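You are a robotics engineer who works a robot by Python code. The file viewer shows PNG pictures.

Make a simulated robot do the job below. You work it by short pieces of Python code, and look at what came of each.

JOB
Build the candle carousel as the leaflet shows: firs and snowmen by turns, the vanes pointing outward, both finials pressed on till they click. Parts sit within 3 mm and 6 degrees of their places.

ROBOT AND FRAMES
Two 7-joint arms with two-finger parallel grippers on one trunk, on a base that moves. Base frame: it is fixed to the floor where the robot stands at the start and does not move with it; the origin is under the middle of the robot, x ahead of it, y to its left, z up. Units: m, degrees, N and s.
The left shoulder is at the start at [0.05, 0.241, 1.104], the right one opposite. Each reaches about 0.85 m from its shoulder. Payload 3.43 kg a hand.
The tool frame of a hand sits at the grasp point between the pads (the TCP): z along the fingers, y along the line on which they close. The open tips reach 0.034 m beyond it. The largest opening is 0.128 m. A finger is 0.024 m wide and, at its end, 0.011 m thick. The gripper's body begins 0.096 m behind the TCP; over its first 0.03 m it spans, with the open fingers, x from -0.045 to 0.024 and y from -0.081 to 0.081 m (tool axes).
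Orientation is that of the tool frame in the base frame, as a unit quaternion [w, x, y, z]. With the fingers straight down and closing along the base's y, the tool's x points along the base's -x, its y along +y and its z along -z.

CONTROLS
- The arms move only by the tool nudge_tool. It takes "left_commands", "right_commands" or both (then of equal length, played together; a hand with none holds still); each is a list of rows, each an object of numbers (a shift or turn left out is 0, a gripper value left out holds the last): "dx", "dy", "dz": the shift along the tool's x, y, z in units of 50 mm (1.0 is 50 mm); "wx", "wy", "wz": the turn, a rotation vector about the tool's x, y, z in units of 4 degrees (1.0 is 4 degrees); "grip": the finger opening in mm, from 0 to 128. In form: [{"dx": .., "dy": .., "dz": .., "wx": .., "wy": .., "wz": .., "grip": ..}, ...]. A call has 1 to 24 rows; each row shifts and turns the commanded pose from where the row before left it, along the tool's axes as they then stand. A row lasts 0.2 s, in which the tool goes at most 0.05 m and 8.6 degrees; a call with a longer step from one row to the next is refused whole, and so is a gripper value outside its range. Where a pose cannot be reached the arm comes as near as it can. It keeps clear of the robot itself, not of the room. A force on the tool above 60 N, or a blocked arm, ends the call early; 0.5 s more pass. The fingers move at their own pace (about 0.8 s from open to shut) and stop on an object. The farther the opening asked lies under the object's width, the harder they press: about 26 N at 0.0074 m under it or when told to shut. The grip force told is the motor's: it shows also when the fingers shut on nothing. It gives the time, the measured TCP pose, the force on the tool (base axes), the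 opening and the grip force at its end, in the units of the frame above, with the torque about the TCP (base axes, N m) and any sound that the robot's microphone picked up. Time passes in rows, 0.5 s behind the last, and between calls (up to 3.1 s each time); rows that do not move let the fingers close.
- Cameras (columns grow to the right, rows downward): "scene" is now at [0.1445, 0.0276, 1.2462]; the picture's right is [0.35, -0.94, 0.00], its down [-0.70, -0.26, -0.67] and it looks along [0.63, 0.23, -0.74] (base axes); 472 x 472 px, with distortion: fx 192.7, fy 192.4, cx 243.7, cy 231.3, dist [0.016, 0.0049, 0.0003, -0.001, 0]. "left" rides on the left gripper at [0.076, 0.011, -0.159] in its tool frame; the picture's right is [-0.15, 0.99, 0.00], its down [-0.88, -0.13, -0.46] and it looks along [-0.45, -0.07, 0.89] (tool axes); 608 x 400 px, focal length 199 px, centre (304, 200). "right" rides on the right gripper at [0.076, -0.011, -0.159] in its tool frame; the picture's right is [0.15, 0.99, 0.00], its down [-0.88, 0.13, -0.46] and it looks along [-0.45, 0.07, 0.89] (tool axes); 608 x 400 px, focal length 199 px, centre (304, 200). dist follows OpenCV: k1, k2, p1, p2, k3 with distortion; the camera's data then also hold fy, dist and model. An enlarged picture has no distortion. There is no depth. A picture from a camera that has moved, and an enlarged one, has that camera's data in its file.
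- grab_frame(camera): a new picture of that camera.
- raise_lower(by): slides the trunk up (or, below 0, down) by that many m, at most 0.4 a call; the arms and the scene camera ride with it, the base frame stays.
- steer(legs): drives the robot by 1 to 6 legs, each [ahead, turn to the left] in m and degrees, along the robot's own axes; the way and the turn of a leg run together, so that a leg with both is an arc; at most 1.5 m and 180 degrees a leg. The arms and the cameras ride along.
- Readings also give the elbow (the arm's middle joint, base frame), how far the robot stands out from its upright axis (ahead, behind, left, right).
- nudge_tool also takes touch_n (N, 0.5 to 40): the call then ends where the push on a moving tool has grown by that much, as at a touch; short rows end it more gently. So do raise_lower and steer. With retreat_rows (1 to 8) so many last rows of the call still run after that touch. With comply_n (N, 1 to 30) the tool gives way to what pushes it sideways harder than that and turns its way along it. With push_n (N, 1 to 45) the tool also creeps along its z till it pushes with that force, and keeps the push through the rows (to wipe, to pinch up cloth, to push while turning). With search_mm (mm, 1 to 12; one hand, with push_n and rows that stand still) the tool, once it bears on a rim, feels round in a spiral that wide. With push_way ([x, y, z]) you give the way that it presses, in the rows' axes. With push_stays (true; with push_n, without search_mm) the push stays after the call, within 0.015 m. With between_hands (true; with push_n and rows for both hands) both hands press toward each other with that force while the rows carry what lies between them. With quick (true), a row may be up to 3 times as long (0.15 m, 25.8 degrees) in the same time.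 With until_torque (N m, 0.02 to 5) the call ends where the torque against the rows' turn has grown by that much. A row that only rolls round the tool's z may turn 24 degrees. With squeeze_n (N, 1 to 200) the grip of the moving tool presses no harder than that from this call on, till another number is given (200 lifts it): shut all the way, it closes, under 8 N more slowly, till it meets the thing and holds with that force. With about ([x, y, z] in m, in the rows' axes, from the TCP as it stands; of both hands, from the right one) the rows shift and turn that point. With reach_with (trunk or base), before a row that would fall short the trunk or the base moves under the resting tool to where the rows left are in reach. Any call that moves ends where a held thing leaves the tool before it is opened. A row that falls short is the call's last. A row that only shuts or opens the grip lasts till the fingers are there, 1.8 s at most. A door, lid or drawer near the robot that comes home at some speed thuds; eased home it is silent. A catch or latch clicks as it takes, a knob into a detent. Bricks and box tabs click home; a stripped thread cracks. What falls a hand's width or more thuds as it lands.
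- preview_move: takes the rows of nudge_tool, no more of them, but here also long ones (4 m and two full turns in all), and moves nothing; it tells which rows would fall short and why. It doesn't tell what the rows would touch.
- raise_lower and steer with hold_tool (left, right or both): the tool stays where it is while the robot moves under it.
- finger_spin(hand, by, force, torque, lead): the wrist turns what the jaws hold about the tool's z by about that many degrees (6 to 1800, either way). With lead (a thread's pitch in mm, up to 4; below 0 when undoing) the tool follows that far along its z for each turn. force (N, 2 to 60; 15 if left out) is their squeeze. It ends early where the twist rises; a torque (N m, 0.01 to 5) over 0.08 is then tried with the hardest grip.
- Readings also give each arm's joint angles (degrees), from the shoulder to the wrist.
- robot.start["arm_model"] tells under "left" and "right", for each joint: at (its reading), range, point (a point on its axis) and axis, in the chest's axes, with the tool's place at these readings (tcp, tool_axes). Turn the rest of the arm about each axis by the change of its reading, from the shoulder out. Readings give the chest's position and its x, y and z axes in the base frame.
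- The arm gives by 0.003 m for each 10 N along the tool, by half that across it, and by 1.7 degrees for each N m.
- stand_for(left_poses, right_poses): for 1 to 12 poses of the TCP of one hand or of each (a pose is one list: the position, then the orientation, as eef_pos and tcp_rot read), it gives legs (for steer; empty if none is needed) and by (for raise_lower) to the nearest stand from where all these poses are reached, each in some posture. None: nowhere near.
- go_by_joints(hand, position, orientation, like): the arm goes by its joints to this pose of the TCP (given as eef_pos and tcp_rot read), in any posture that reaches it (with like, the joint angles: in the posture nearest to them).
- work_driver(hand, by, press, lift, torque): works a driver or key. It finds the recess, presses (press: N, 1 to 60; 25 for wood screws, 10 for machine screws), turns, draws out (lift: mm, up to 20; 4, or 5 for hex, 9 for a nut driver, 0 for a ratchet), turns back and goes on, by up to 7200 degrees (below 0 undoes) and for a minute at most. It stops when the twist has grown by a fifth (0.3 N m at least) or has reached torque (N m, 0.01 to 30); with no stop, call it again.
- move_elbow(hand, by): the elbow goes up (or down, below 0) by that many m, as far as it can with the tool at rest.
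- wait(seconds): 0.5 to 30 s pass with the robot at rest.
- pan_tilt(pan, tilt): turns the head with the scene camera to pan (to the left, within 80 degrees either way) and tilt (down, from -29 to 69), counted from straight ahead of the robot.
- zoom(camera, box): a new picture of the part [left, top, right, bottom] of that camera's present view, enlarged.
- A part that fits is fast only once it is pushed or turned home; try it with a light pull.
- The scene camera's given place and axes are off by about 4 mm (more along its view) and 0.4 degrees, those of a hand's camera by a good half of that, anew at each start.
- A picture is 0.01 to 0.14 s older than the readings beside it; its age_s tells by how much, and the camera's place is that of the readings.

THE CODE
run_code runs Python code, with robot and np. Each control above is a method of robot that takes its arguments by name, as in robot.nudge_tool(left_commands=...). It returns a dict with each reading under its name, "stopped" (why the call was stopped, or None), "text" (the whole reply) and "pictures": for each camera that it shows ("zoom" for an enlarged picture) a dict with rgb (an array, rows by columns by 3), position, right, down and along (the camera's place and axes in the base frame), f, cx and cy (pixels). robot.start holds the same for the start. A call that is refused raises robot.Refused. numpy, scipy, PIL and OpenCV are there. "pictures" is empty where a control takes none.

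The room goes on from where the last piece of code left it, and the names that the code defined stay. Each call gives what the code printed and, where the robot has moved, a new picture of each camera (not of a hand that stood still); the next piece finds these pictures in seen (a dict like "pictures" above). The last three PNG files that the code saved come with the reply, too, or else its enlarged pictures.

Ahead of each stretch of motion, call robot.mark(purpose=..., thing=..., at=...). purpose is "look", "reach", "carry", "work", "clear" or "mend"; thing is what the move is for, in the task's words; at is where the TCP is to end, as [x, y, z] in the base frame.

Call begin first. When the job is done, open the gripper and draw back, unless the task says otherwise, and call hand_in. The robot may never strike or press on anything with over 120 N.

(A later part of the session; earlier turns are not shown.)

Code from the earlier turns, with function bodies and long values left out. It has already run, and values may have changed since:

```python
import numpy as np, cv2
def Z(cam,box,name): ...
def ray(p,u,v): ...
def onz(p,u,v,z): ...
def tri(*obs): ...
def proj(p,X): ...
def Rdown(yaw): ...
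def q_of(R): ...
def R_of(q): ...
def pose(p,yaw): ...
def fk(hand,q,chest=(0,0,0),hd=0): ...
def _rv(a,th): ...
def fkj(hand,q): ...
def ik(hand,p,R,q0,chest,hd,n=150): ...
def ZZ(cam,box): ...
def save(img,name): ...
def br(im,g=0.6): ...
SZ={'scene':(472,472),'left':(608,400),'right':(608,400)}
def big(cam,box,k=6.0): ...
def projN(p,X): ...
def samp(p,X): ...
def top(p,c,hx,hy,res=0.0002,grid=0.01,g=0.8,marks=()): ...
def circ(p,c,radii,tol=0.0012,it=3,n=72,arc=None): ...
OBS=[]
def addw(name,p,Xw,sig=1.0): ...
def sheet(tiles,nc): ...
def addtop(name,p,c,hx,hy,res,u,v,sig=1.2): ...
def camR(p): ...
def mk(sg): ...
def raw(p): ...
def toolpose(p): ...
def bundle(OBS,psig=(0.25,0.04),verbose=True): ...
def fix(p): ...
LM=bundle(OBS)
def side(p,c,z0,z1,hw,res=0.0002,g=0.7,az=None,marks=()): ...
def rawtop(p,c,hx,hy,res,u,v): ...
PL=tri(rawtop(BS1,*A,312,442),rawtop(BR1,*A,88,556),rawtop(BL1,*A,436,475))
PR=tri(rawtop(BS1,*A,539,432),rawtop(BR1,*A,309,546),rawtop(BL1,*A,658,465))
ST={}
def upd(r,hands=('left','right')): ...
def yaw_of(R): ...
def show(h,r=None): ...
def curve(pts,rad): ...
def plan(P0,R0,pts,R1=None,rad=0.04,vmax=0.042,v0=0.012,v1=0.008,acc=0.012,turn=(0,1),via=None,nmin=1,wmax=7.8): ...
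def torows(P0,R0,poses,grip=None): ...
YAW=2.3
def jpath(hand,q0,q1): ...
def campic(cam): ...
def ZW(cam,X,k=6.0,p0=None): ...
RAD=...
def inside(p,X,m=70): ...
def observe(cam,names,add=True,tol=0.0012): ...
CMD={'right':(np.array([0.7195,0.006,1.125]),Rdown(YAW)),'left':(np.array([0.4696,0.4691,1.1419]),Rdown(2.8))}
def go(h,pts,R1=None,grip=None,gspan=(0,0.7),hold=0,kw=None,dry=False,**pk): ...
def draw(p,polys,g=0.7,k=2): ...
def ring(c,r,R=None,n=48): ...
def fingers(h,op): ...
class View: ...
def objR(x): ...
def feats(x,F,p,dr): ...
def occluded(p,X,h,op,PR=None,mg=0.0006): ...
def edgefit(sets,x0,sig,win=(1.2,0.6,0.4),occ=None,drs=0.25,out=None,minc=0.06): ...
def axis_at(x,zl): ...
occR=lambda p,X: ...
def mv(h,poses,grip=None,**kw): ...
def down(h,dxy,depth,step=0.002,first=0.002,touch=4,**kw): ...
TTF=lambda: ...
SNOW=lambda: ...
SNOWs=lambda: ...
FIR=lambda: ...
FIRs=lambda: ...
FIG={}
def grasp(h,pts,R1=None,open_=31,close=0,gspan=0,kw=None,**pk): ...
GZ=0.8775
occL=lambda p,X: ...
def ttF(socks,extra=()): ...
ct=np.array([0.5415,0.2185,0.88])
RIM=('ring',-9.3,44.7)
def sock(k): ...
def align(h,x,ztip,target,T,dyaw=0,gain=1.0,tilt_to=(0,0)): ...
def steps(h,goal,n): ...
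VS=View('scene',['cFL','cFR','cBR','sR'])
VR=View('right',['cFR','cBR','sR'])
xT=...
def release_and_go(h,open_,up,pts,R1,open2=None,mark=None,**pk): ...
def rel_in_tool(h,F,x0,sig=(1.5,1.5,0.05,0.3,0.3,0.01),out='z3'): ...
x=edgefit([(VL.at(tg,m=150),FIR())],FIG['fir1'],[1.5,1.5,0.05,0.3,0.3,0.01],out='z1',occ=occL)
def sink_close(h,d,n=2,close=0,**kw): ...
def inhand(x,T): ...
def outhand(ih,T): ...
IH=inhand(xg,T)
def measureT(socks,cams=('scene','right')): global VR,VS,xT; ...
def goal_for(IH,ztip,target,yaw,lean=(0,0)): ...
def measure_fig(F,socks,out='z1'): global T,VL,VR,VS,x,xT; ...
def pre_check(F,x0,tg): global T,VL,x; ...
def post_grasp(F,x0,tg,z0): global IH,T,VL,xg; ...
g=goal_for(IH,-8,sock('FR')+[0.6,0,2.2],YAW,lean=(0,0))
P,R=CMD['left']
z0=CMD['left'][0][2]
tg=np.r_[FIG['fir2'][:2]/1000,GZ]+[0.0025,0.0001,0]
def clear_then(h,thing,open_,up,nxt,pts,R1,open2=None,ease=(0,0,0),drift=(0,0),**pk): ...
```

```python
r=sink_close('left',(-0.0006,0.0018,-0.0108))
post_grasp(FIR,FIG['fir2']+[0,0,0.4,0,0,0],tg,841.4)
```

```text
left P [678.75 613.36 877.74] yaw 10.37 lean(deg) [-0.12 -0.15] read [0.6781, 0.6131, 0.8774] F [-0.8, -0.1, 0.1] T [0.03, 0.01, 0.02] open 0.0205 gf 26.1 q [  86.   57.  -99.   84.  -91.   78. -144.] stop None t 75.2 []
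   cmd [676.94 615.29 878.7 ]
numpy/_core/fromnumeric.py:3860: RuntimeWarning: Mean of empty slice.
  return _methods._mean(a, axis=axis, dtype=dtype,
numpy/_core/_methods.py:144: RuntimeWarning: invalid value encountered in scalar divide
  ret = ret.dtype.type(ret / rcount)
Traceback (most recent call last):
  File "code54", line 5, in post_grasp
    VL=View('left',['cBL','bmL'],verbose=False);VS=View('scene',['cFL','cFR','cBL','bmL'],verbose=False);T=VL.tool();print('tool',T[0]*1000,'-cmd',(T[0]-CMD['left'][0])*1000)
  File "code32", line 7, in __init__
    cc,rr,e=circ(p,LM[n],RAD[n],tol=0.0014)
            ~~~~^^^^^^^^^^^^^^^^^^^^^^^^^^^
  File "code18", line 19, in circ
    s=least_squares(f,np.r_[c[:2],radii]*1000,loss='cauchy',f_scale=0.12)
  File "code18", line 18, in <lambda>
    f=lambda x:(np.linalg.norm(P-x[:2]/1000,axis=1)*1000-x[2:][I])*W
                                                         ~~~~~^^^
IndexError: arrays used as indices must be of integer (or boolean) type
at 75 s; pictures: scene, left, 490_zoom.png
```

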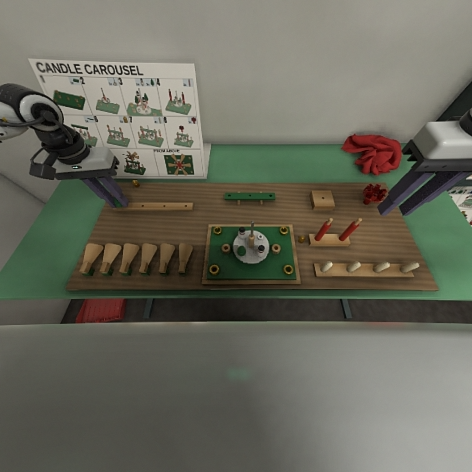

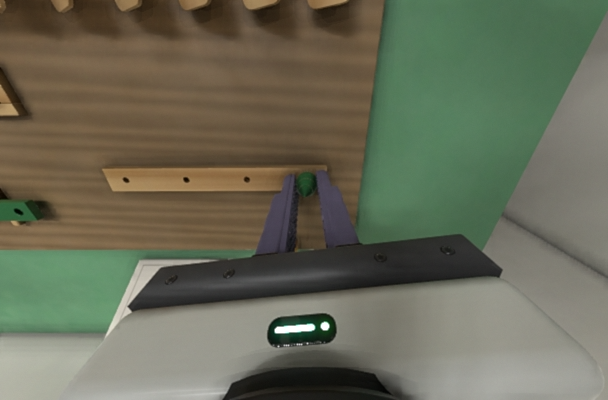

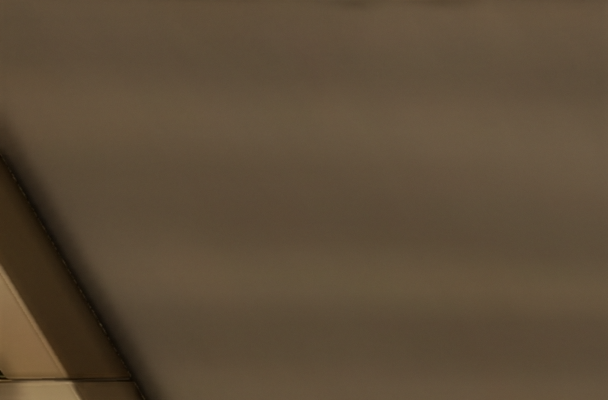

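```python
_old=View.__init__
def _init(s,cam,refs=(),add=False,verbose=True):
    s.cam=cam;s.p0=campic(cam);s.pics=[];s.obs=[];s.base=(s.p0['position'].copy(),camR(s.p0));s.pose=s.base
    for n in refs:
        u,v=proj(s.p0,LM[n]);W,H=SZ[cam]
        if not(12<u<W-12 and 12<v<H-12): continue
        p=s.at(LM[n],m=80)
        try: cc,rr,e=circ(p,LM[n],RAD[n],tol=0.0016)
        except Exception: continue
        if e<0.13 and np.all(abs(rr-np.array(RAD[n]))<0.0005): s.obs.append((n,p,projN(p,cc)))
        elif verbose: print('  ',cam,n,'dropped',round(e,2),rr*1000)
    if s.obs: s.resect(verbose)
    if len(s.obs)<2 and refs: print('  few refs',cam,len(s.obs))
    if add:
        for n,p,uv in s.obs: OBS.append((n,p,uv,0.7))
View.__init__=_init
VL=View('left',['bmL']);T=VL.tool();print(T[0]*1000)
xg=edgefit([(VL.at(tg,m=150),FIR())],FIG['fir2']+[0.5,0.5,0.4,0,0,0],[1.2,1.5,0.1,0.4,3,0.01],out='z1',occ=occL,win=(1.8,1.1,0.6,0.4))
IH=inhand(xg,T);print(IH[0])
measureT(['BR']);print(sock('BR'))
```

```text
left resect [-0.45 -0.41  0.39  0.01 -0.08  0.02] n 1 res px 0.04
  few refs left 1
[678.278  612.7104 878.1131]
fit [675.79 612.36 841.38  -0.44  -2.79   0.  ] +- [0.16 0.08 0.1  0.33 0.21 0.01] n [117] dr [-0.29  0.15  0.21 -0.14]
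[ 2.407   0.2161 36.7361]
fit [540.5  218.63 884.44  -1.96  -0.19   0.21] +- [0.03 0.04 0.04 0.06 0.07 0.12] n [403, 402] dr [-0.1   0.02  0.07  0.01  0.02 -0.  ]
[563.1602 196.1172 885.1366]
at 75 s; pictures: z1.png, z2.png
```

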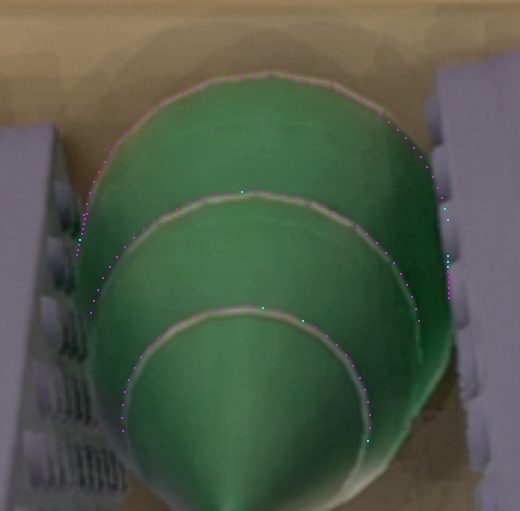

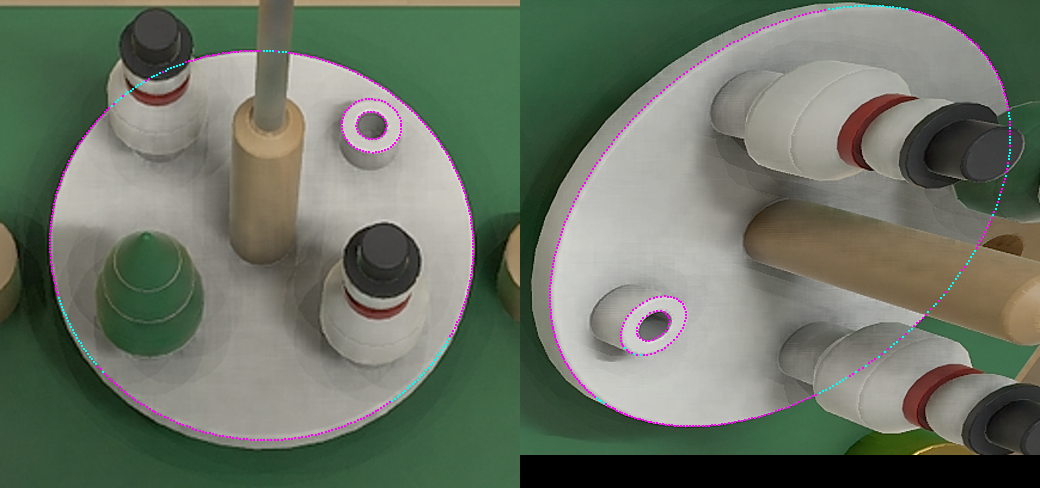

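```python
g=goal_for(IH,-8.7,sock('BR')+[0.7,0.2,2.0],YAW,lean=(0,-0.5));print(g[0])
robot.mark(purpose='carry',thing='fir',at=[float(v) for v in g[0]-[0,0,0.011]])
P,R=CMD['left']
r=go('left',[P+[0,0,0.10],(0.585,0.31,0.985),np.r_[0.572,g[0][1],0.985],np.r_[g[0][:2],0.955],g[0]],g[1],rad=[0.075,0.06,0.018,0.01],turn=(0.2,0.8),v0=0.005,acc=0.008,vmax=0.042,v1=0.004,hold=1)
xT0=xT.copy()
def measure_fig2(F,out='z1'):
    global VL,VS,VR,T,x,xT
    VL=View('left',['cFL','cBL','sL','cFR'],verbose=False);VS=View('scene',['cFL','cFR','cBL','sL'],verbose=False)
    T=VL.tool();print('tool',T[0]*1000,'-cmd',(T[0]-CMD['left'][0])*1000);c=T[0]+[0,0,-0.03];x0=outhand(IH,T);print('expected',x0.round(2))
    x=edgefit([(VL.at(c,m=150),F())],x0,[0.4,1,0.3,0.5,1.5,0.01],out=out,occ=occL,win=(1.2,0.8,0.5,0.4))
    VR=View('right',['cFR','cBR','sR'],verbose=False)
    xT=edgefit([(VL.at(ct,m=150,k=4),[RIM]),(VS.at(ct),[RIM]),(VR.at(ct),[RIM])],xT,[2,2,0.1,2,2,0.01],out='z2',occ=occL,win=(2,1.5,1,0.6,0.4))
measure_fig2(FIR);print(sock('BR'),axis_at(x,-8.7))
```

```text
[0.5669 0.1977 0.9325]
left P [565.71 197.6  931.18] yaw 2.42 lean(deg) [-1.15 -2.42] read [0.5665, 0.1975, 0.931] F [0.4, 0.1, -0.6] T [-0.02, 0.03, 0.01] open 0.0205 gf 25.8 q [ 93.   8. -97.  98. -87.  81. -90.] stop None t 79.1 []
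   cmd [566.9  197.65 932.5 ] cam-cmd [-1.19 -0.05 -1.32] read-cmd [-0.4  -0.15 -1.5 ] rows 19
tool [566.329  197.6099 931.7276] -cmd [-0.5681 -0.0419 -0.7716]
expected [563.21 196.17 895.07   0.14  -0.47  -7.86]
fit [563.25 196.39 895.08  -0.08  -0.82  -7.86] +- [0.18 0.09 0.29 0.37 0.22 0.01] n [107] dr [ 0.09  0.1   0.13 -0.17]
fit [540.49 218.58 884.43  -1.84  -0.24   0.21] +- [0.03 0.03 0.04 0.08 0.09 0.01] n [310, 281, 222] dr [ 0.17  0.09 -0.05]
[563.1535 196.0646 885.0649] [563.2579 196.5131 886.3778]
at 79 s; pictures: scene, left, z1.png, z2.png
```

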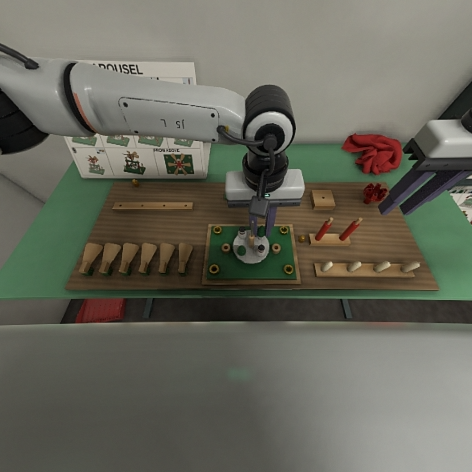

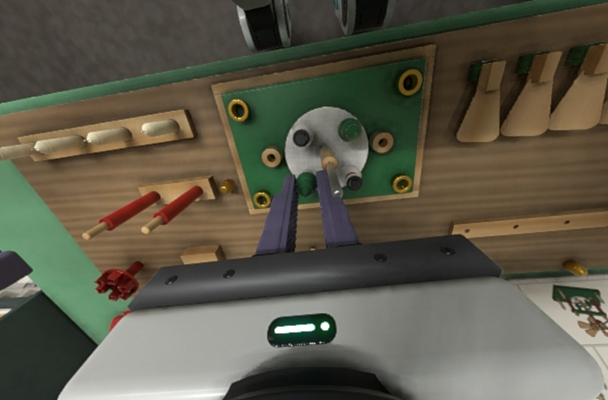

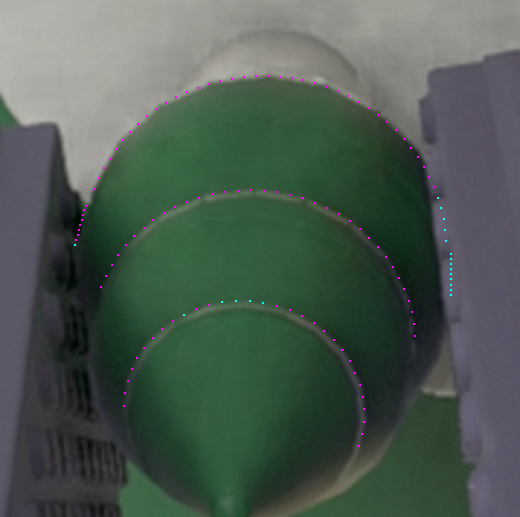

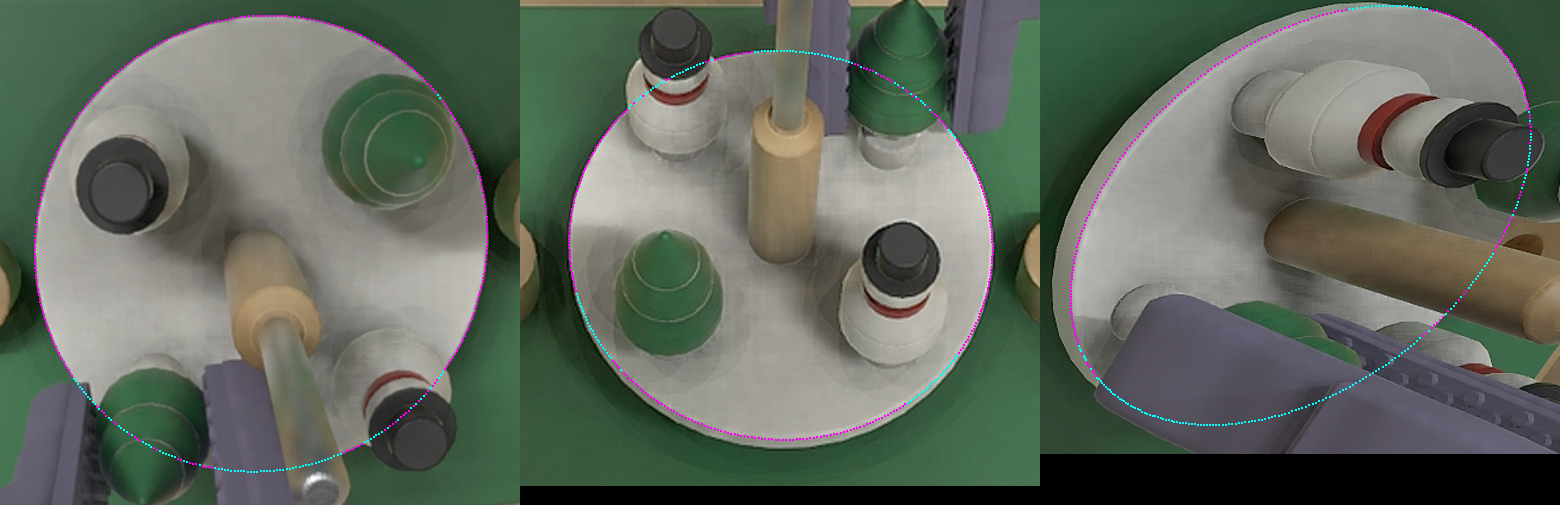

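```python
z0=CMD['left'][0][2]
r=down('left',(0.0,-0.0003),0.0132,step=0.0013,first=0.0007,touch=6)
print('sank',(z0-CMD['left'][0][2])*1000)
measure_fig2(FIR);print(sock('BR'),axis_at(x,0))
```

```text
left P [568.19 196.52 919.84] yaw 2.35 lean(deg) [-1.01 -2.71] read [0.5677, 0.1975, 0.9202] F [2.1, -2.0, 3.0] T [-0.04, -0.01, 0.02] open 0.0205 gf 26.1 q [ 92.   8. -98.  98. -88.  80. -90.] stop None t 81.7 []
   cmd [566.9  197.35 919.3 ]
sank 13.199999999999989
tool [566.9819 197.3016 920.8494] -cmd [ 0.0848 -0.0502  1.5503]
expected [563.93 195.72 884.19   0.03  -0.25  -7.86]
fit [563.94 195.9  884.18  -0.3   -0.23  -7.86] +- [0.19 0.1  0.29 0.37 0.23 0.01] n [108] dr [ 0.06  0.13  0.14 -0.25]
fit [541.59 218.11 884.37   0.95  -1.19   0.21] +- [0.04 0.03 0.04 0.09 0.09 0.01] n [284, 282, 227] dr [ 0.16  0.09 -0.06]
[564.2557 195.6118 883.5257] [563.9422 195.9019 884.1825]
at 82 s; pictures: scene, left, z1.png, z2.png
```

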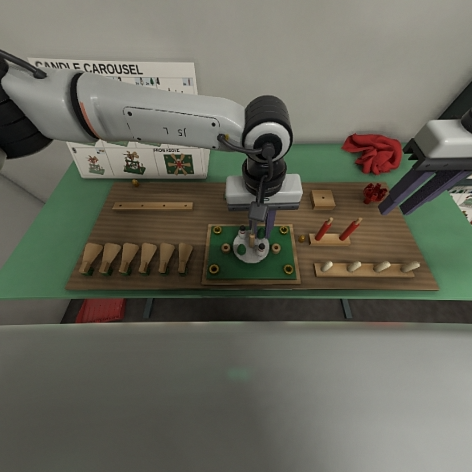

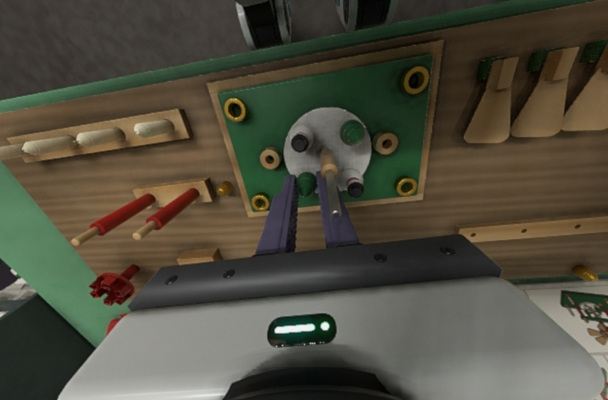

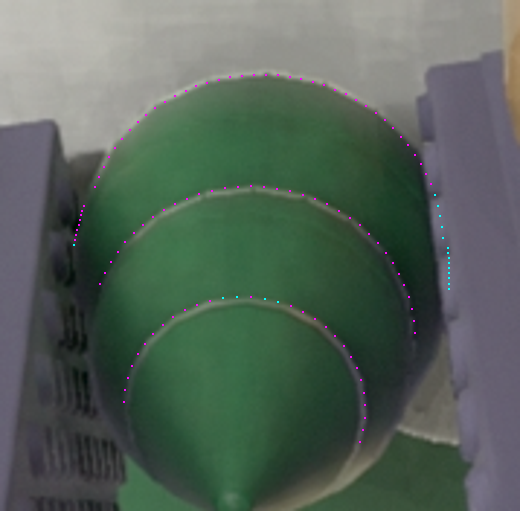

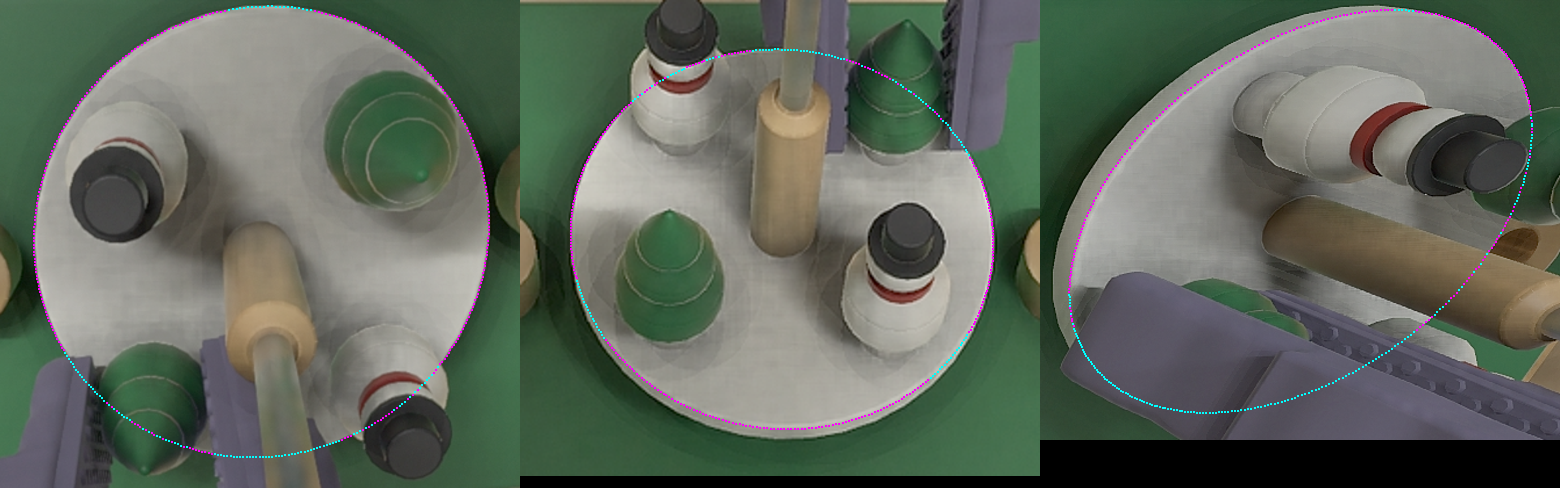

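```python
def clear_to(h,thing,open_,up,pts,R1,ease=(0,0,0),drift=(0,0),**pk):
    P,R=CMD[h];robot.mark(purpose='clear',thing=thing,at=[float(v) for v in pts[-1]])
    ps=[(P+np.array(ease),R)]*(2 if np.any(ease) else 1);P=ps[0][0];g=[None]*(len(ps)-1)+[open_]
    poses=ps+plan(P,R,[P+[*drift,up]]+list(pts),R1,**pk);n=len(poses);assert n<=24,n
    return mv(h,poses,grip=g+[open_]*(n-len(g)))
r=clear_to('left','fir',28,0.085,[(0.60,0.30,1.04),(0.62,0.525,1.07)],Rdown(YAW),ease=(0,0,0.0012),drift=(0.006,0),rad=[0.035,0.05],turn=(0.25,0.8),v0=0.008,acc=0.008)
VL=View('left',['cFL','cBL','sL','bmL','bmC','bmR'],add=True);VS=View('scene',['cFL','cFR','cBR','cBL','bmR']);VR=View('right',['cFR','cBR','sR','bmR'])
# pillar: local z=0 at the shoulder
PIL=lambda z0=-66:[('cyl',z0,-2,7.75),('cyl',3,18,3.95),('ring',0,7.5,None,(-100,100))]
PP={}
for n,c in(('PL',PL[0]),('PR',PR[0])):
    cc=np.r_[c[:2],0.90]
    PP[n]=edgefit([(VR.at(cc,m=150,k=5),PIL()),(VS.at(cc,m=150),PIL()),(VL.at(cc,m=150),PIL())],[c[0]*1000,c[1]*1000,921,0,0,0],[1.5,1.5,1.5,1,1,0.01],out={'PL':'z1','PR':'z2'}[n])
```

```text
left P [ 620.09  525.39 1070.15] yaw 2.46 lean(deg) [ 0.03 -0.06] read [0.6206, 0.5251, 1.0697] F [-0.5, -0.5, 0.1] T [-0.01, -0.03, 0.04] open 0.0284 gf 0.1 q [ 104.   56.  -87.  103.  -78.  103. -132.] stop None t 85.8 []
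   cmd [ 620.  525. 1070.]
left resect [-0.32 -0.19  0.88 -0.02 -0.1  -0.06] n 6 res px 0.47
scene resect [ 0.02  0.01 -0.19 -0.02 -0.   -0.02] n 5 res px 0.1
right resect [ 0.18  0.03  0.76 -0.06  0.01  0.05] n 4 res px 0.2
fit [583.66  40.39 921.4   -0.09   0.     0.  ] +- [0.03 0.04 0.14 0.04 0.07 0.01] n [255, 254, 203] dr [ 0.14 -0.08  0.3   0.02  0.02  0.31  0.1   0.31 -0.03]
fit [586.42 -24.47 921.14   0.03  -0.15   0.  ] +- [0.04 0.03 0.22 0.06 0.06 0.01] n [250, 254, 61] dr [ 0.14  0.06  0.4  -0.02 -0.    0.3   0.    0.    0.  ]
at 86 s; pictures: scene, left, z1.png, z2.png
```

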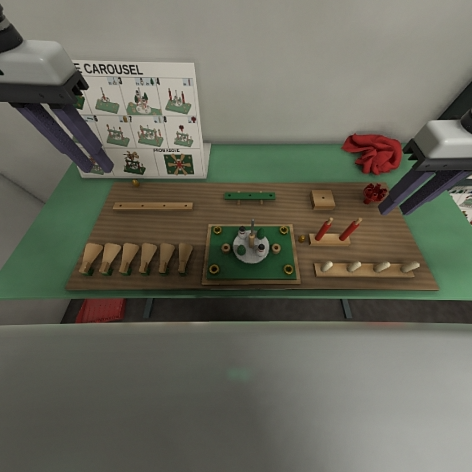

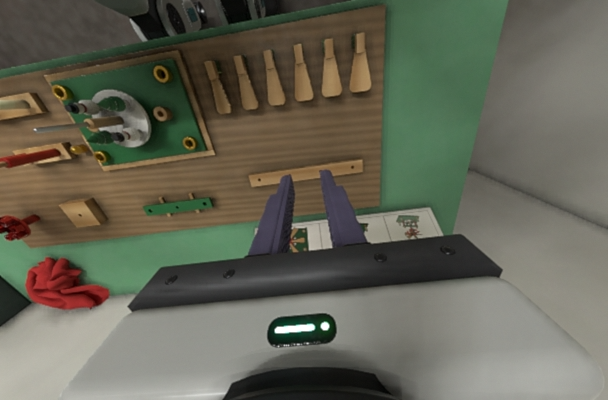

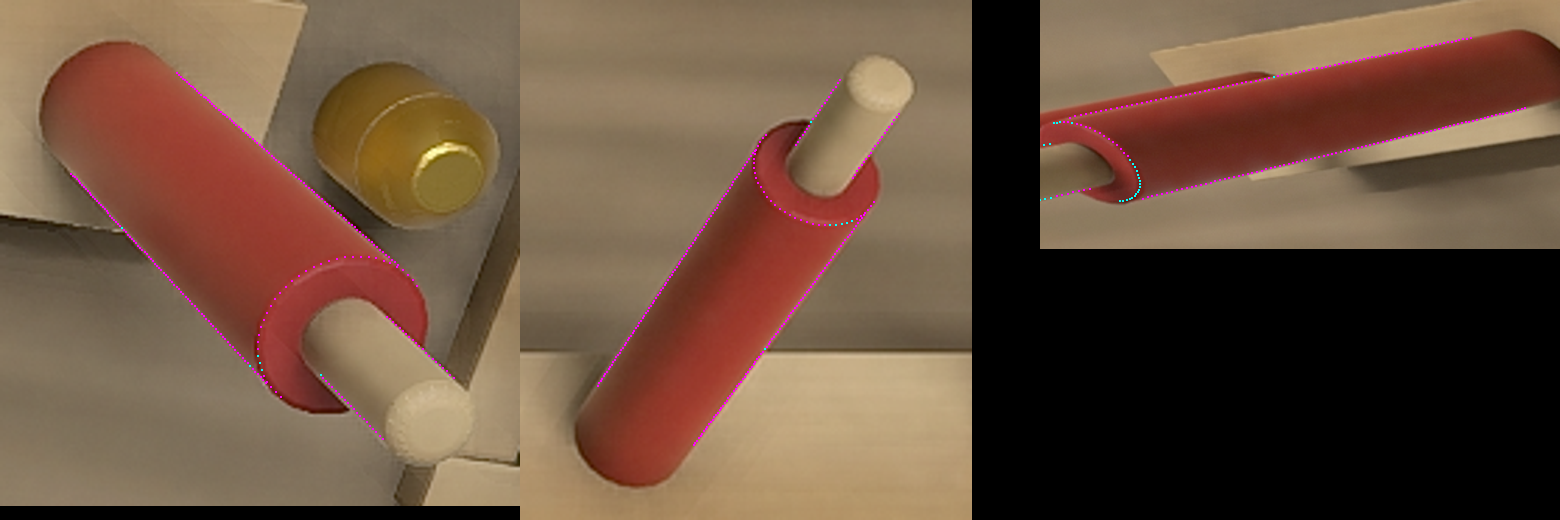

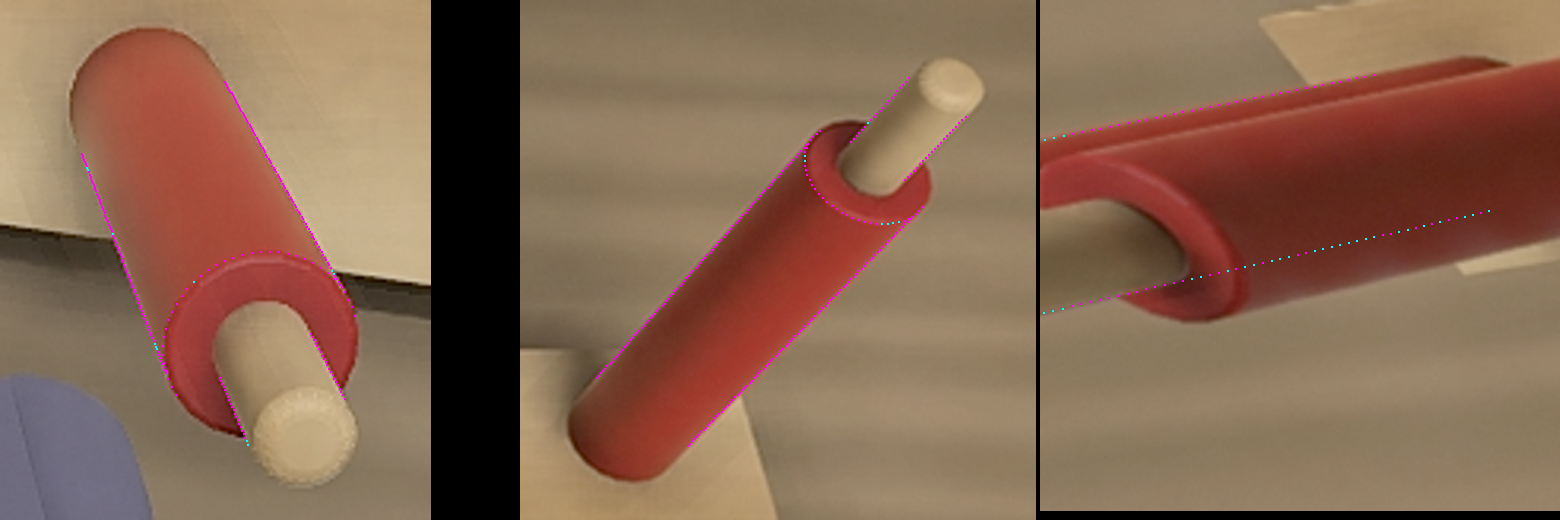

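```python
Tr=VR.tool();print(Tr[0]*1000,CMD['right'][0]*1000)
CMD['right']=(Tr[0]+[0.0003,0,0],CMD['right'][1])
PZ=0.928
tg=np.r_[PP['PL'][:2]/1000,PZ]
robot.mark(purpose='reach',thing='pillar',at=[float(v) for v in tg])
r=go('right',[tg+[0,0,0.075],tg+[0,0,0.010]],rad=0.025,v0=0.01,acc=0.008,v1=0.005,hold=1,grip=30)
occR=lambda p,X: occluded(p,X,'right',ST['r']['right_opening'],PR=T)
PIL=lambda z0=-66:[('cyl',z0,-2,7.85),('cyl',3,18,4.0),('ring',0,7.8,None,(-100,100))]
VR=View('right',['cBR','sR','cFR','bmR']);T=VR.tool();print('tool',T[0]*1000,'-cmd',(T[0]-CMD['right'][0])*1000)
x=edgefit([(VR.at(tg-[0,0,0.03],m=150,k=4),PIL())],PP['PL'],[1,2,0.05,0.1,0.1,0.01],out='z1',occ=occR,win=(2,1.2,0.6,0.4));print(inhand(x,T)[0])
```

```text
[ 587.2138  -73.6887 1009.0552] [ 586.  -75. 1010.]
right P [584.04  41.24 937.87] yaw 2.32 lean(deg) [-0.02 -0.05] read [0.5849, 0.0407, 0.9378] F [0.0, -0.4, -0.5] T [-0.04, -0.02, 0.04] open 0.0298 gf 0.1 q [ 91.  52. -95. 120.  88. -86.  69.] stop None t 88.1 []
   cmd [583.66  40.39 938.  ] cam-cmd [ 0.38  0.85 -0.13] read-cmd [ 1.24  0.31 -0.2 ] rows 9
   right bmR dropped 0.19 [5.1437]
right resect [ 0.44  0.24  0.74 -0.05  0.02  0.02] n 3 res px 0.12
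tool [584.5907  41.5688 938.6705] -cmd [0.9315 1.1748 0.6705]
fit [583.66  40.39 921.4   -0.09  -0.05   0.  ] +- [0.17 0.04 0.05 0.1  0.05 0.01] n [238] dr [ 0.04 -0.05  0.1 ]
[ 0.9868 -1.1321 17.274 ]
at 88 s; pictures: scene, right, z1.png
```

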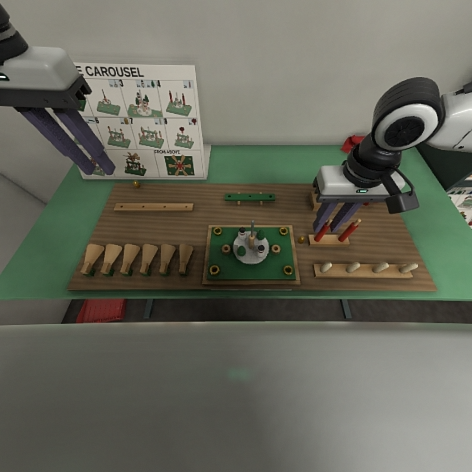

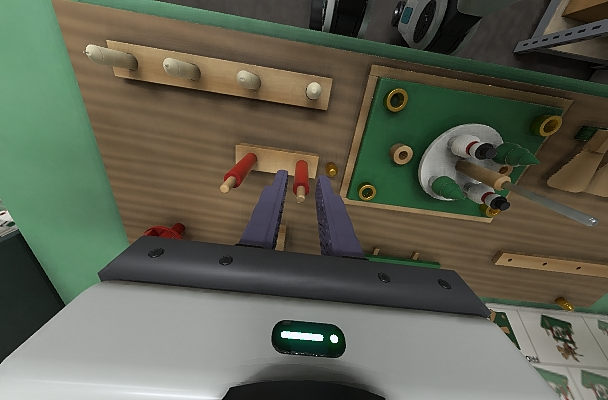

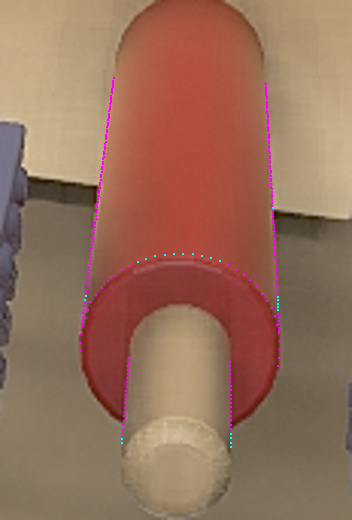

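```python
r=sink_close('right',(-0.0007,-0.0009,-0.0105))
VR=View('right',['cBR','sR','cFR']);VS=View('scene',['cFL','cFR','cBR','cBL'],verbose=False);T=VR.tool();print('tool',T[0]*1000,'-cmd',(T[0]-CMD['right'][0])*1000)
xg=edgefit([(VR.at(tg-[0,0,0.04],m=150,k=4),PIL()),(VS.at(tg-[0,0,0.03],m=150),PIL())],PP['PL'],[1,1,0.1,1,1,0.01],out='z1',occ=occR)
IH=inhand(xg,T);print(IH[0])
g=goal_for(IH,-89.5,LM['sL']*1000+[0,0,3],YAW);print(g[0])
robot.mark(purpose='carry',thing='pillar',at=[float(v) for v in g[0]-[0,0,0.018]])
P,R=CMD['right']
r=go('right',[P+[0,0,0.06],(0.625,0.14,0.995),(0.62,0.275,0.995),np.r_[g[0][:2],0.985],g[0]],g[1],rad=[0.035,0.05,0.04,0.012],turn=(0.2,0.8),v0=0.005,acc=0.008,vmax=0.04,v1=0.004,hold=1)
VR=View('right',['cFL','cBL','cFR']);VS=View('scene',['cFL','cFR','cBR','cBL']);VL=View('left',['cFL','cBL','sL','bmL']);T=VR.tool();print('tool',T[0]*1000,'-cmd',(T[0]-CMD['right'][0])*1000)
cc=np.r_[LM['sL'][:2],0.89]
save(sheet([V.at(cc,m=150)['rgb'] for V in(VR,VS,VL)],2),'z2')
```

```text
right P [583.04  39.59 927.52] yaw 2.30 lean(deg) [ 0.02 -0.02] read [0.5841, 0.04, 0.9285] F [1.1, 0.2, -0.1] T [0.07, 0.01, -0.02] open 0.0145 gf 26.2 q [ 90.  52. -96. 121.  87. -85.  69.] stop None t 89.2 []
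   cmd [582.96  39.49 927.5 ]
right resect [ 0.16  0.23  1.17 -0.03  0.02  0.03] n 3 res px 0.15
tool [583.2529  39.8945 928.7204] -cmd [0.2937 0.4005 1.2204]
fit [583.81  39.67 921.41  -0.22  -0.16   0.  ] +- [0.13 0.04 0.1  0.18 0.09 0.01] n [153, 123] dr [-0.04 -0.04 -0.18  0.13  0.01  0.13]
[-0.5422 -0.2494  7.3111]
[0.5383 0.2826 0.9636]
right P [536.48 282.01 964.48] yaw 2.18 lean(deg) [-0.09 -0.02] read [0.5378, 0.2816, 0.9644] F [0.4, -0.2, -0.8] T [-0.02, 0.01, 0.02] open 0.0145 gf 26.1 q [ 94.   7. -93. 102.  94. -87.  96.] stop None t 92.4 []
   cmd [538.28 282.6  963.55] cam-cmd [-1.8  -0.58  0.93] read-cmd [-0.48 -1.    0.85] rows 15
   right cBL dropped 0.18 [10.9692  7.4128]
right resect [ 0.65 -0.49  0.17 -0.03 -0.03 -0.07] n 2 res px 0.11
   scene cBL dropped 0.19 [11.0106  7.0364]
scene resect [-0.01  0.02 -0.07 -0.01 -0.01  0.01] n 3 res px 0.11
   left sL dropped 0.14 [11.4206  6.0019]
left resect [-0.21 -0.32  0.83  0.   -0.08 -0.04] n 3 res px 0.47
tool [537.2425 281.4699 964.6961] -cmd [-1.0344 -1.1252  1.1447]
at 92 s; pictures: scene, right, z1.png, z2.png
```

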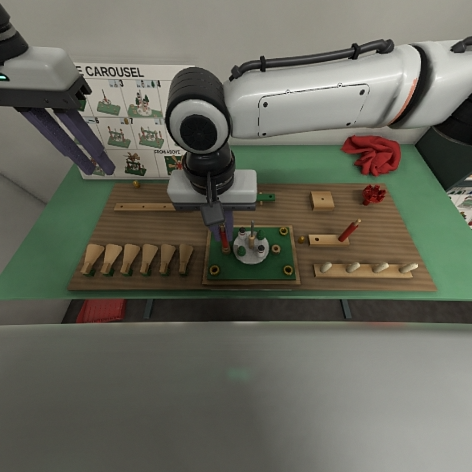

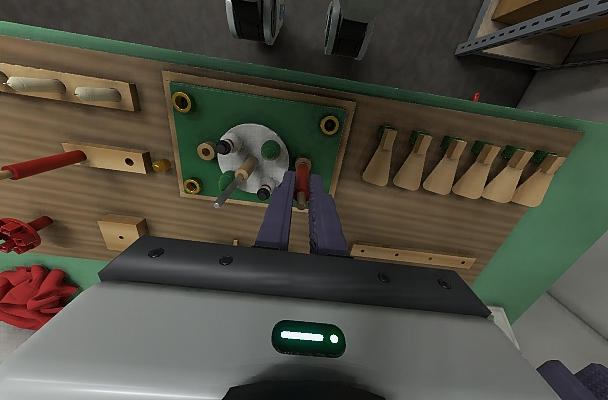

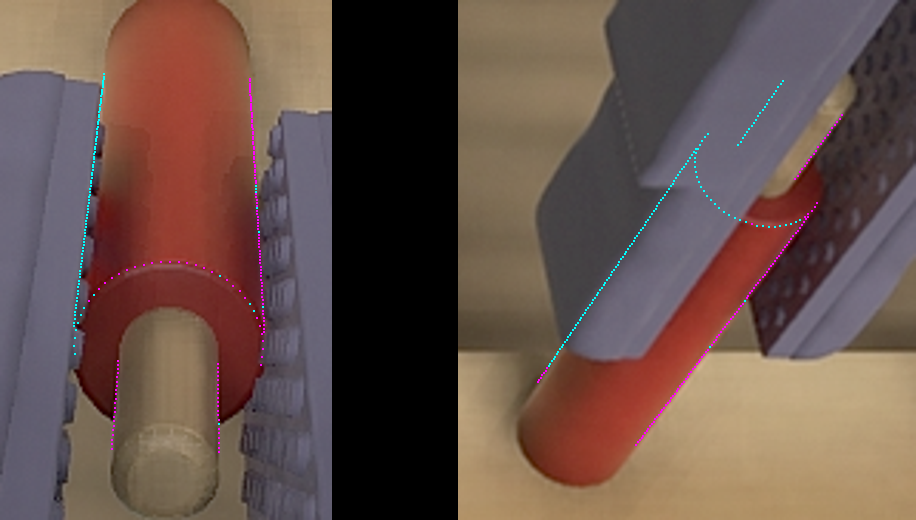

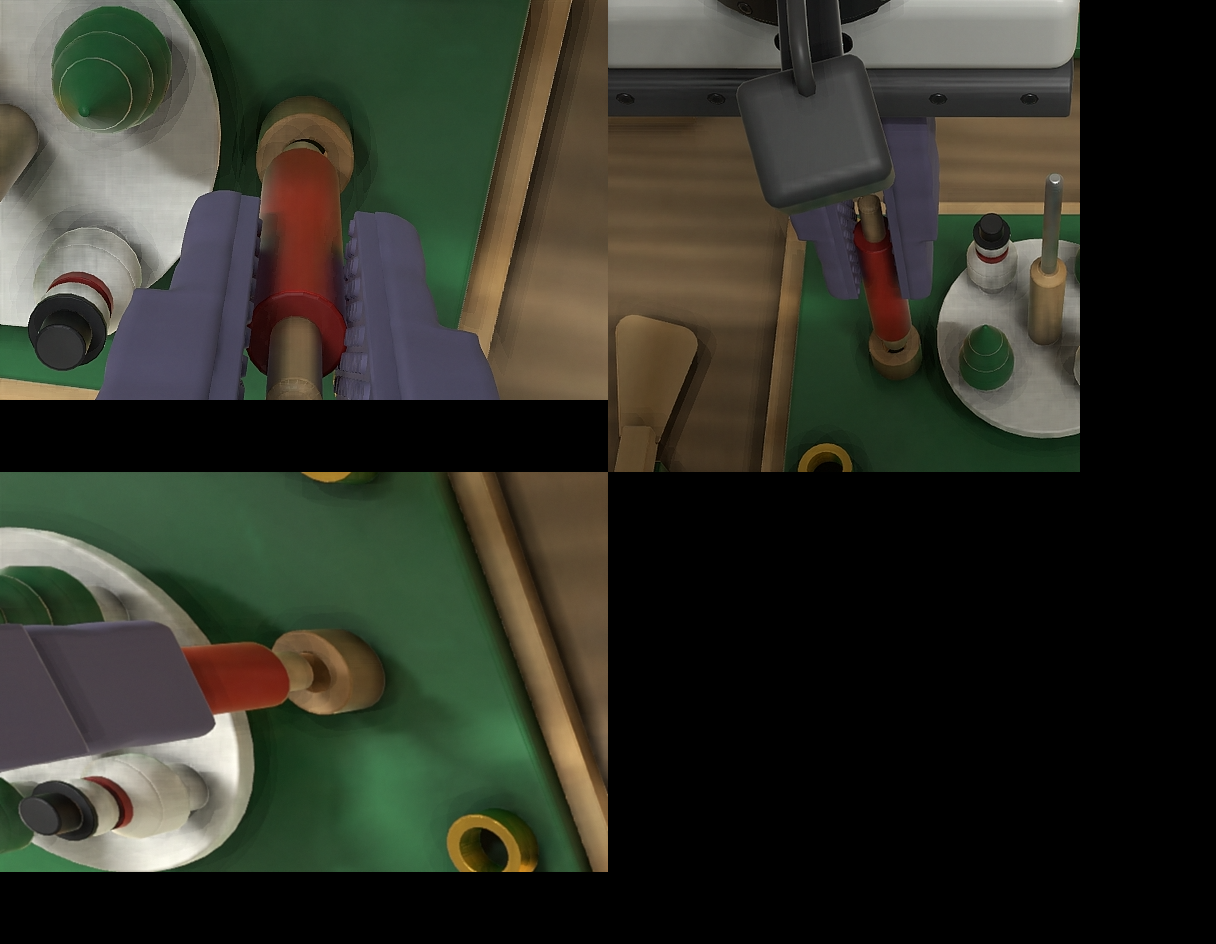

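```python
def pil_fit(sk,out='z1'):
    global x
    cc=np.r_[LM[sk][:2],0.895];x0=outhand(IH,T);print('expected',x0.round(2))
    x=edgefit([(VR.at(cc,m=150),PIL(-72)),(VS.at(cc,m=150),PIL(-72)),(VL.at(cc,m=150),[('cyl',-72,-30,7.85)])],x0,[0.7,0.7,0.4,0.5,0.5,0.01],out=out,occ=occR)
    print('peg',axis_at(x,-88),'socket',LM[sk]*1000)
pil_fit('sL')
save(side(VL.at(cc,m=150),axis_at(x,-88)/1000,0.85,0.90,0.016,res=0.0001),'z2')
```

```text
expected [537.79 281.23 957.38  -0.14  -0.08  -0.06]
fit [537.71 281.26 957.42  -0.08  -0.12  -0.06] +- [0.19 0.04 0.35 0.17 0.05 0.01] n [129, 132, 44] dr [ 0.13 -0.04  0.1   0.19 -0.03 -0.11  0.19]
peg [537.8271 281.4513 869.418 ] socket [538.8056 282.3488 863.7392]
at 92 s; pictures: z1.png, z2.png
```

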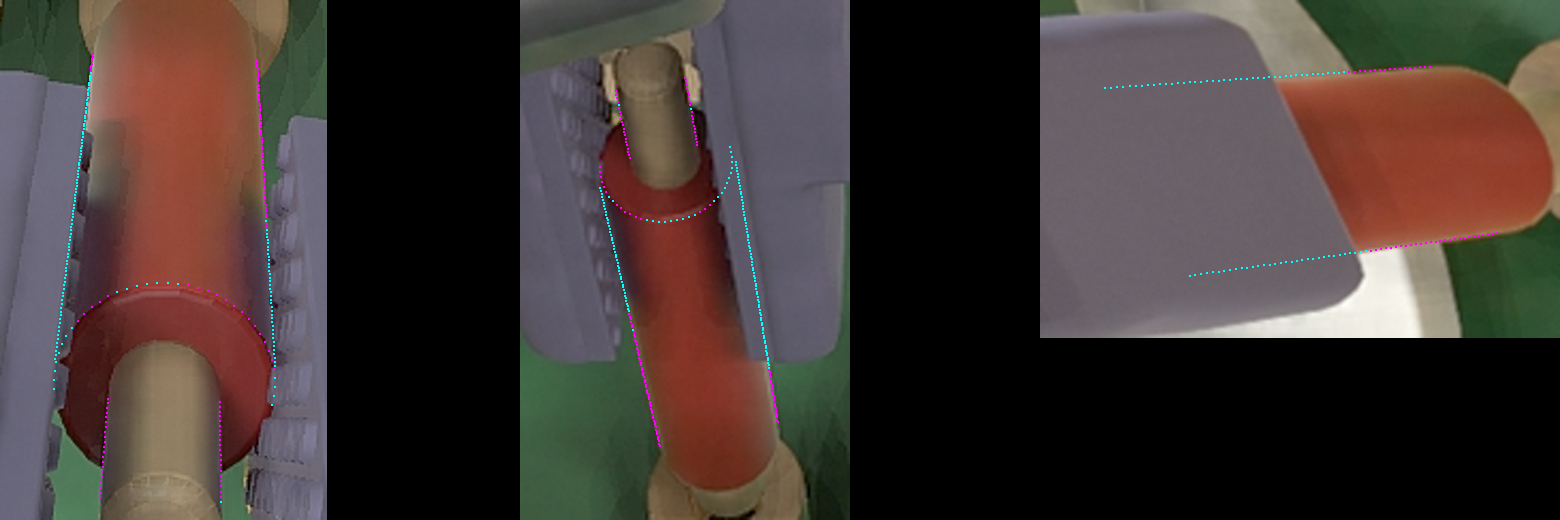

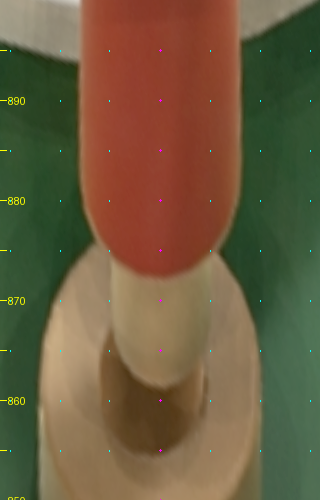

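```python
z0=CMD['right'][0][2]
r=down('right',(0.0008,0.0007),0.022,step=0.0016,first=0.0005,touch=6)
print('sank',(z0-CMD['right'][0][2])*1000)
VR=View('right',['cFL','cBL','cFR'],verbose=False);VS=View('scene',['cFL','cFR','cBR'],verbose=False);VL=View('left',['cFL','cBL','bmL'],verbose=False);T=VR.tool();print('tool',T[0]*1000,'-cmd',(T[0]-CMD['right'][0])*1000)
pil_fit('sL')
save(side(VL.at(cc,m=150),axis_at(x,-88)/1000,0.84,0.89,0.016,res=0.0001),'z2')
```

```text
right P [538.22 282.44 944.83] yaw 2.13 lean(deg) [-0.11 -0.1 ] read [0.539, 0.2823, 0.9444] F [0.6, -1.3, 5.7] T [-0.04, 0.02, 0.02] open 0.0145 gf 25.8 q [ 92.   6. -94. 102.  91. -86.  96.] stop None t 95.7 []
   cmd [539.08 283.3  941.55]
sank 22.00000000000002
tool [538.2805 282.79   944.9547] -cmd [-0.7964 -0.505   3.4034]
expected [538.82 282.55 937.64  -0.07  -0.05  -0.09]
fit [538.72 282.59 937.66  -0.18  -0.05  -0.09] +- [0.2  0.04 0.36 0.19 0.05 0.01] n [127, 111, 39] dr [ 0.14 -0.04  0.09  0.31  0.03  0.01  0.13]
peg [538.988  282.6655 849.6573] socket [538.8056 282.3488 863.7392]
at 96 s; pictures: scene, right, z1.png, z2.png
```

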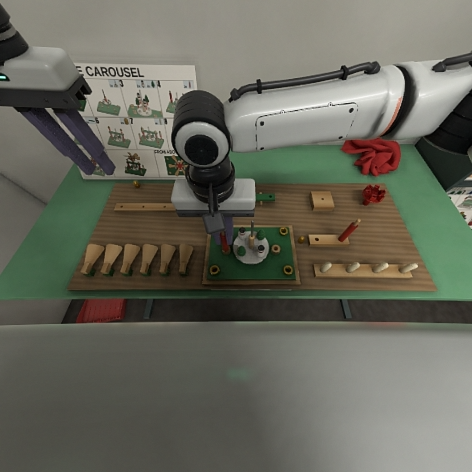

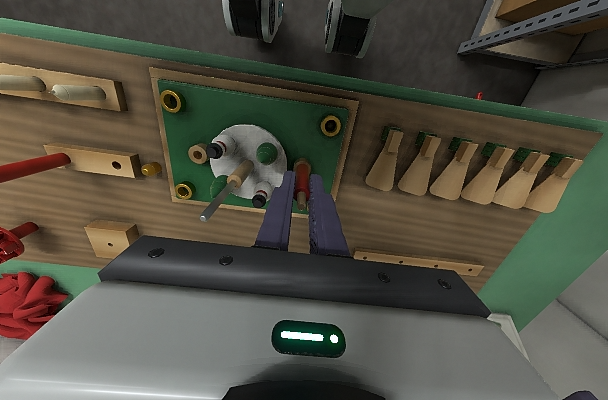

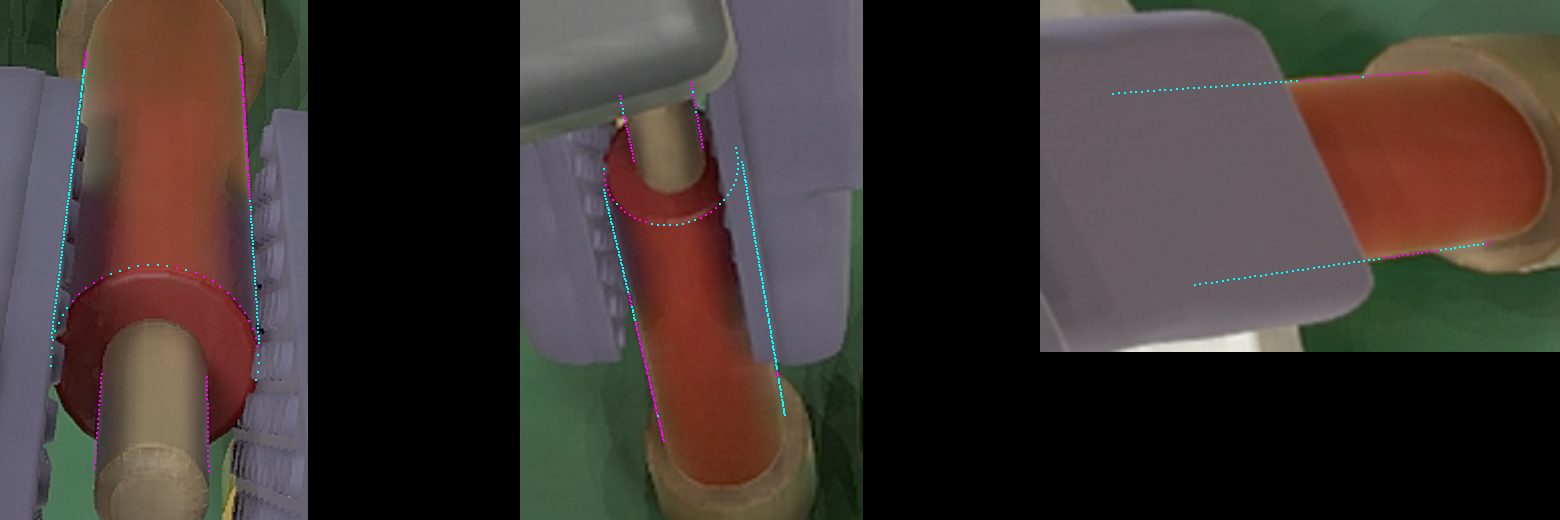

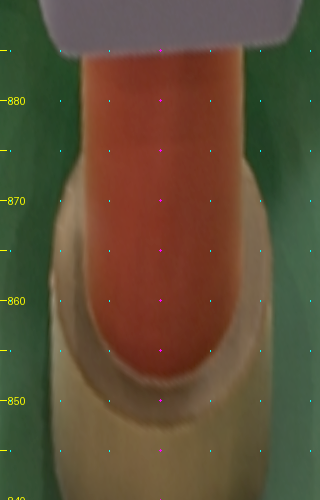

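```python
tg=np.r_[PP['PR'][:2]/1000,PZ]
r=clear_then('right','pillar',27,0.075,'pillar',[(0.61,0.24,1.02),tg+[0,0,0.08],tg+[0,0,0.010]],Rdown(YAW),open2=30,ease=(-0.0002,-0.0002,0.002),rad=[0.02,0.05,0.03],v0=0.008,acc=0.008,v1=0.005)
VR=View('right',['cBR','sR','cFR']);T=VR.tool();print('tool',T[0]*1000,'-cmd',(T[0]-CMD['right'][0])*1000)
x=edgefit([(VR.at(tg-[0,0,0.03],m=150,k=4),PIL())],PP['PR'],[1,2,0.05,0.1,0.1,0.01],out='z1',occ=occR,win=(2,1.2,0.6,0.4));print(inhand(x,T)[0])
```

```text
right P [538.13 282.5  944.83] yaw 2.14 lean(deg) [-0.11 -0.12] read [0.5389, 0.2823, 0.9443] F [-0.3, -0.6, -0.6] T [-0.03, -0.02, 0.03] open 0.0266 gf 0.1 q [ 92.   6. -94. 102.  91. -86.  96.] stop None t 96.6 []
   cmd [538.88 283.1  943.55]
right P [585.19 -24.27 939.8 ] yaw 2.22 lean(deg) [0.07 0.07] read [0.586, -0.0244, 0.939] F [-0.8, 0.3, -0.8] T [-0.02, -0.02, 0.0] open 0.0297 gf 0.0 q [ 89.  63. -92. 121.  88. -87.  58.] stop None t 100.0 []
   cmd [586.42 -24.47 938.  ]
right resect [ 0.48  0.32 -0.9  -0.01 -0.02 -0.  ] n 3 res px 0.26
tool [585.7178 -24.0125 938.9267] -cmd [-0.7042  0.4607  0.9267]
fit [586.42 -24.53 921.14   0.    -0.05  -0.  ] +- [0.17 0.04 0.05 0.1  0.05 0.01] n [246] dr [ 0.04 -0.02  0.15]
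[-0.6599 -0.5572 17.7829]
at 100 s; pictures: scene, right, z1.png
```

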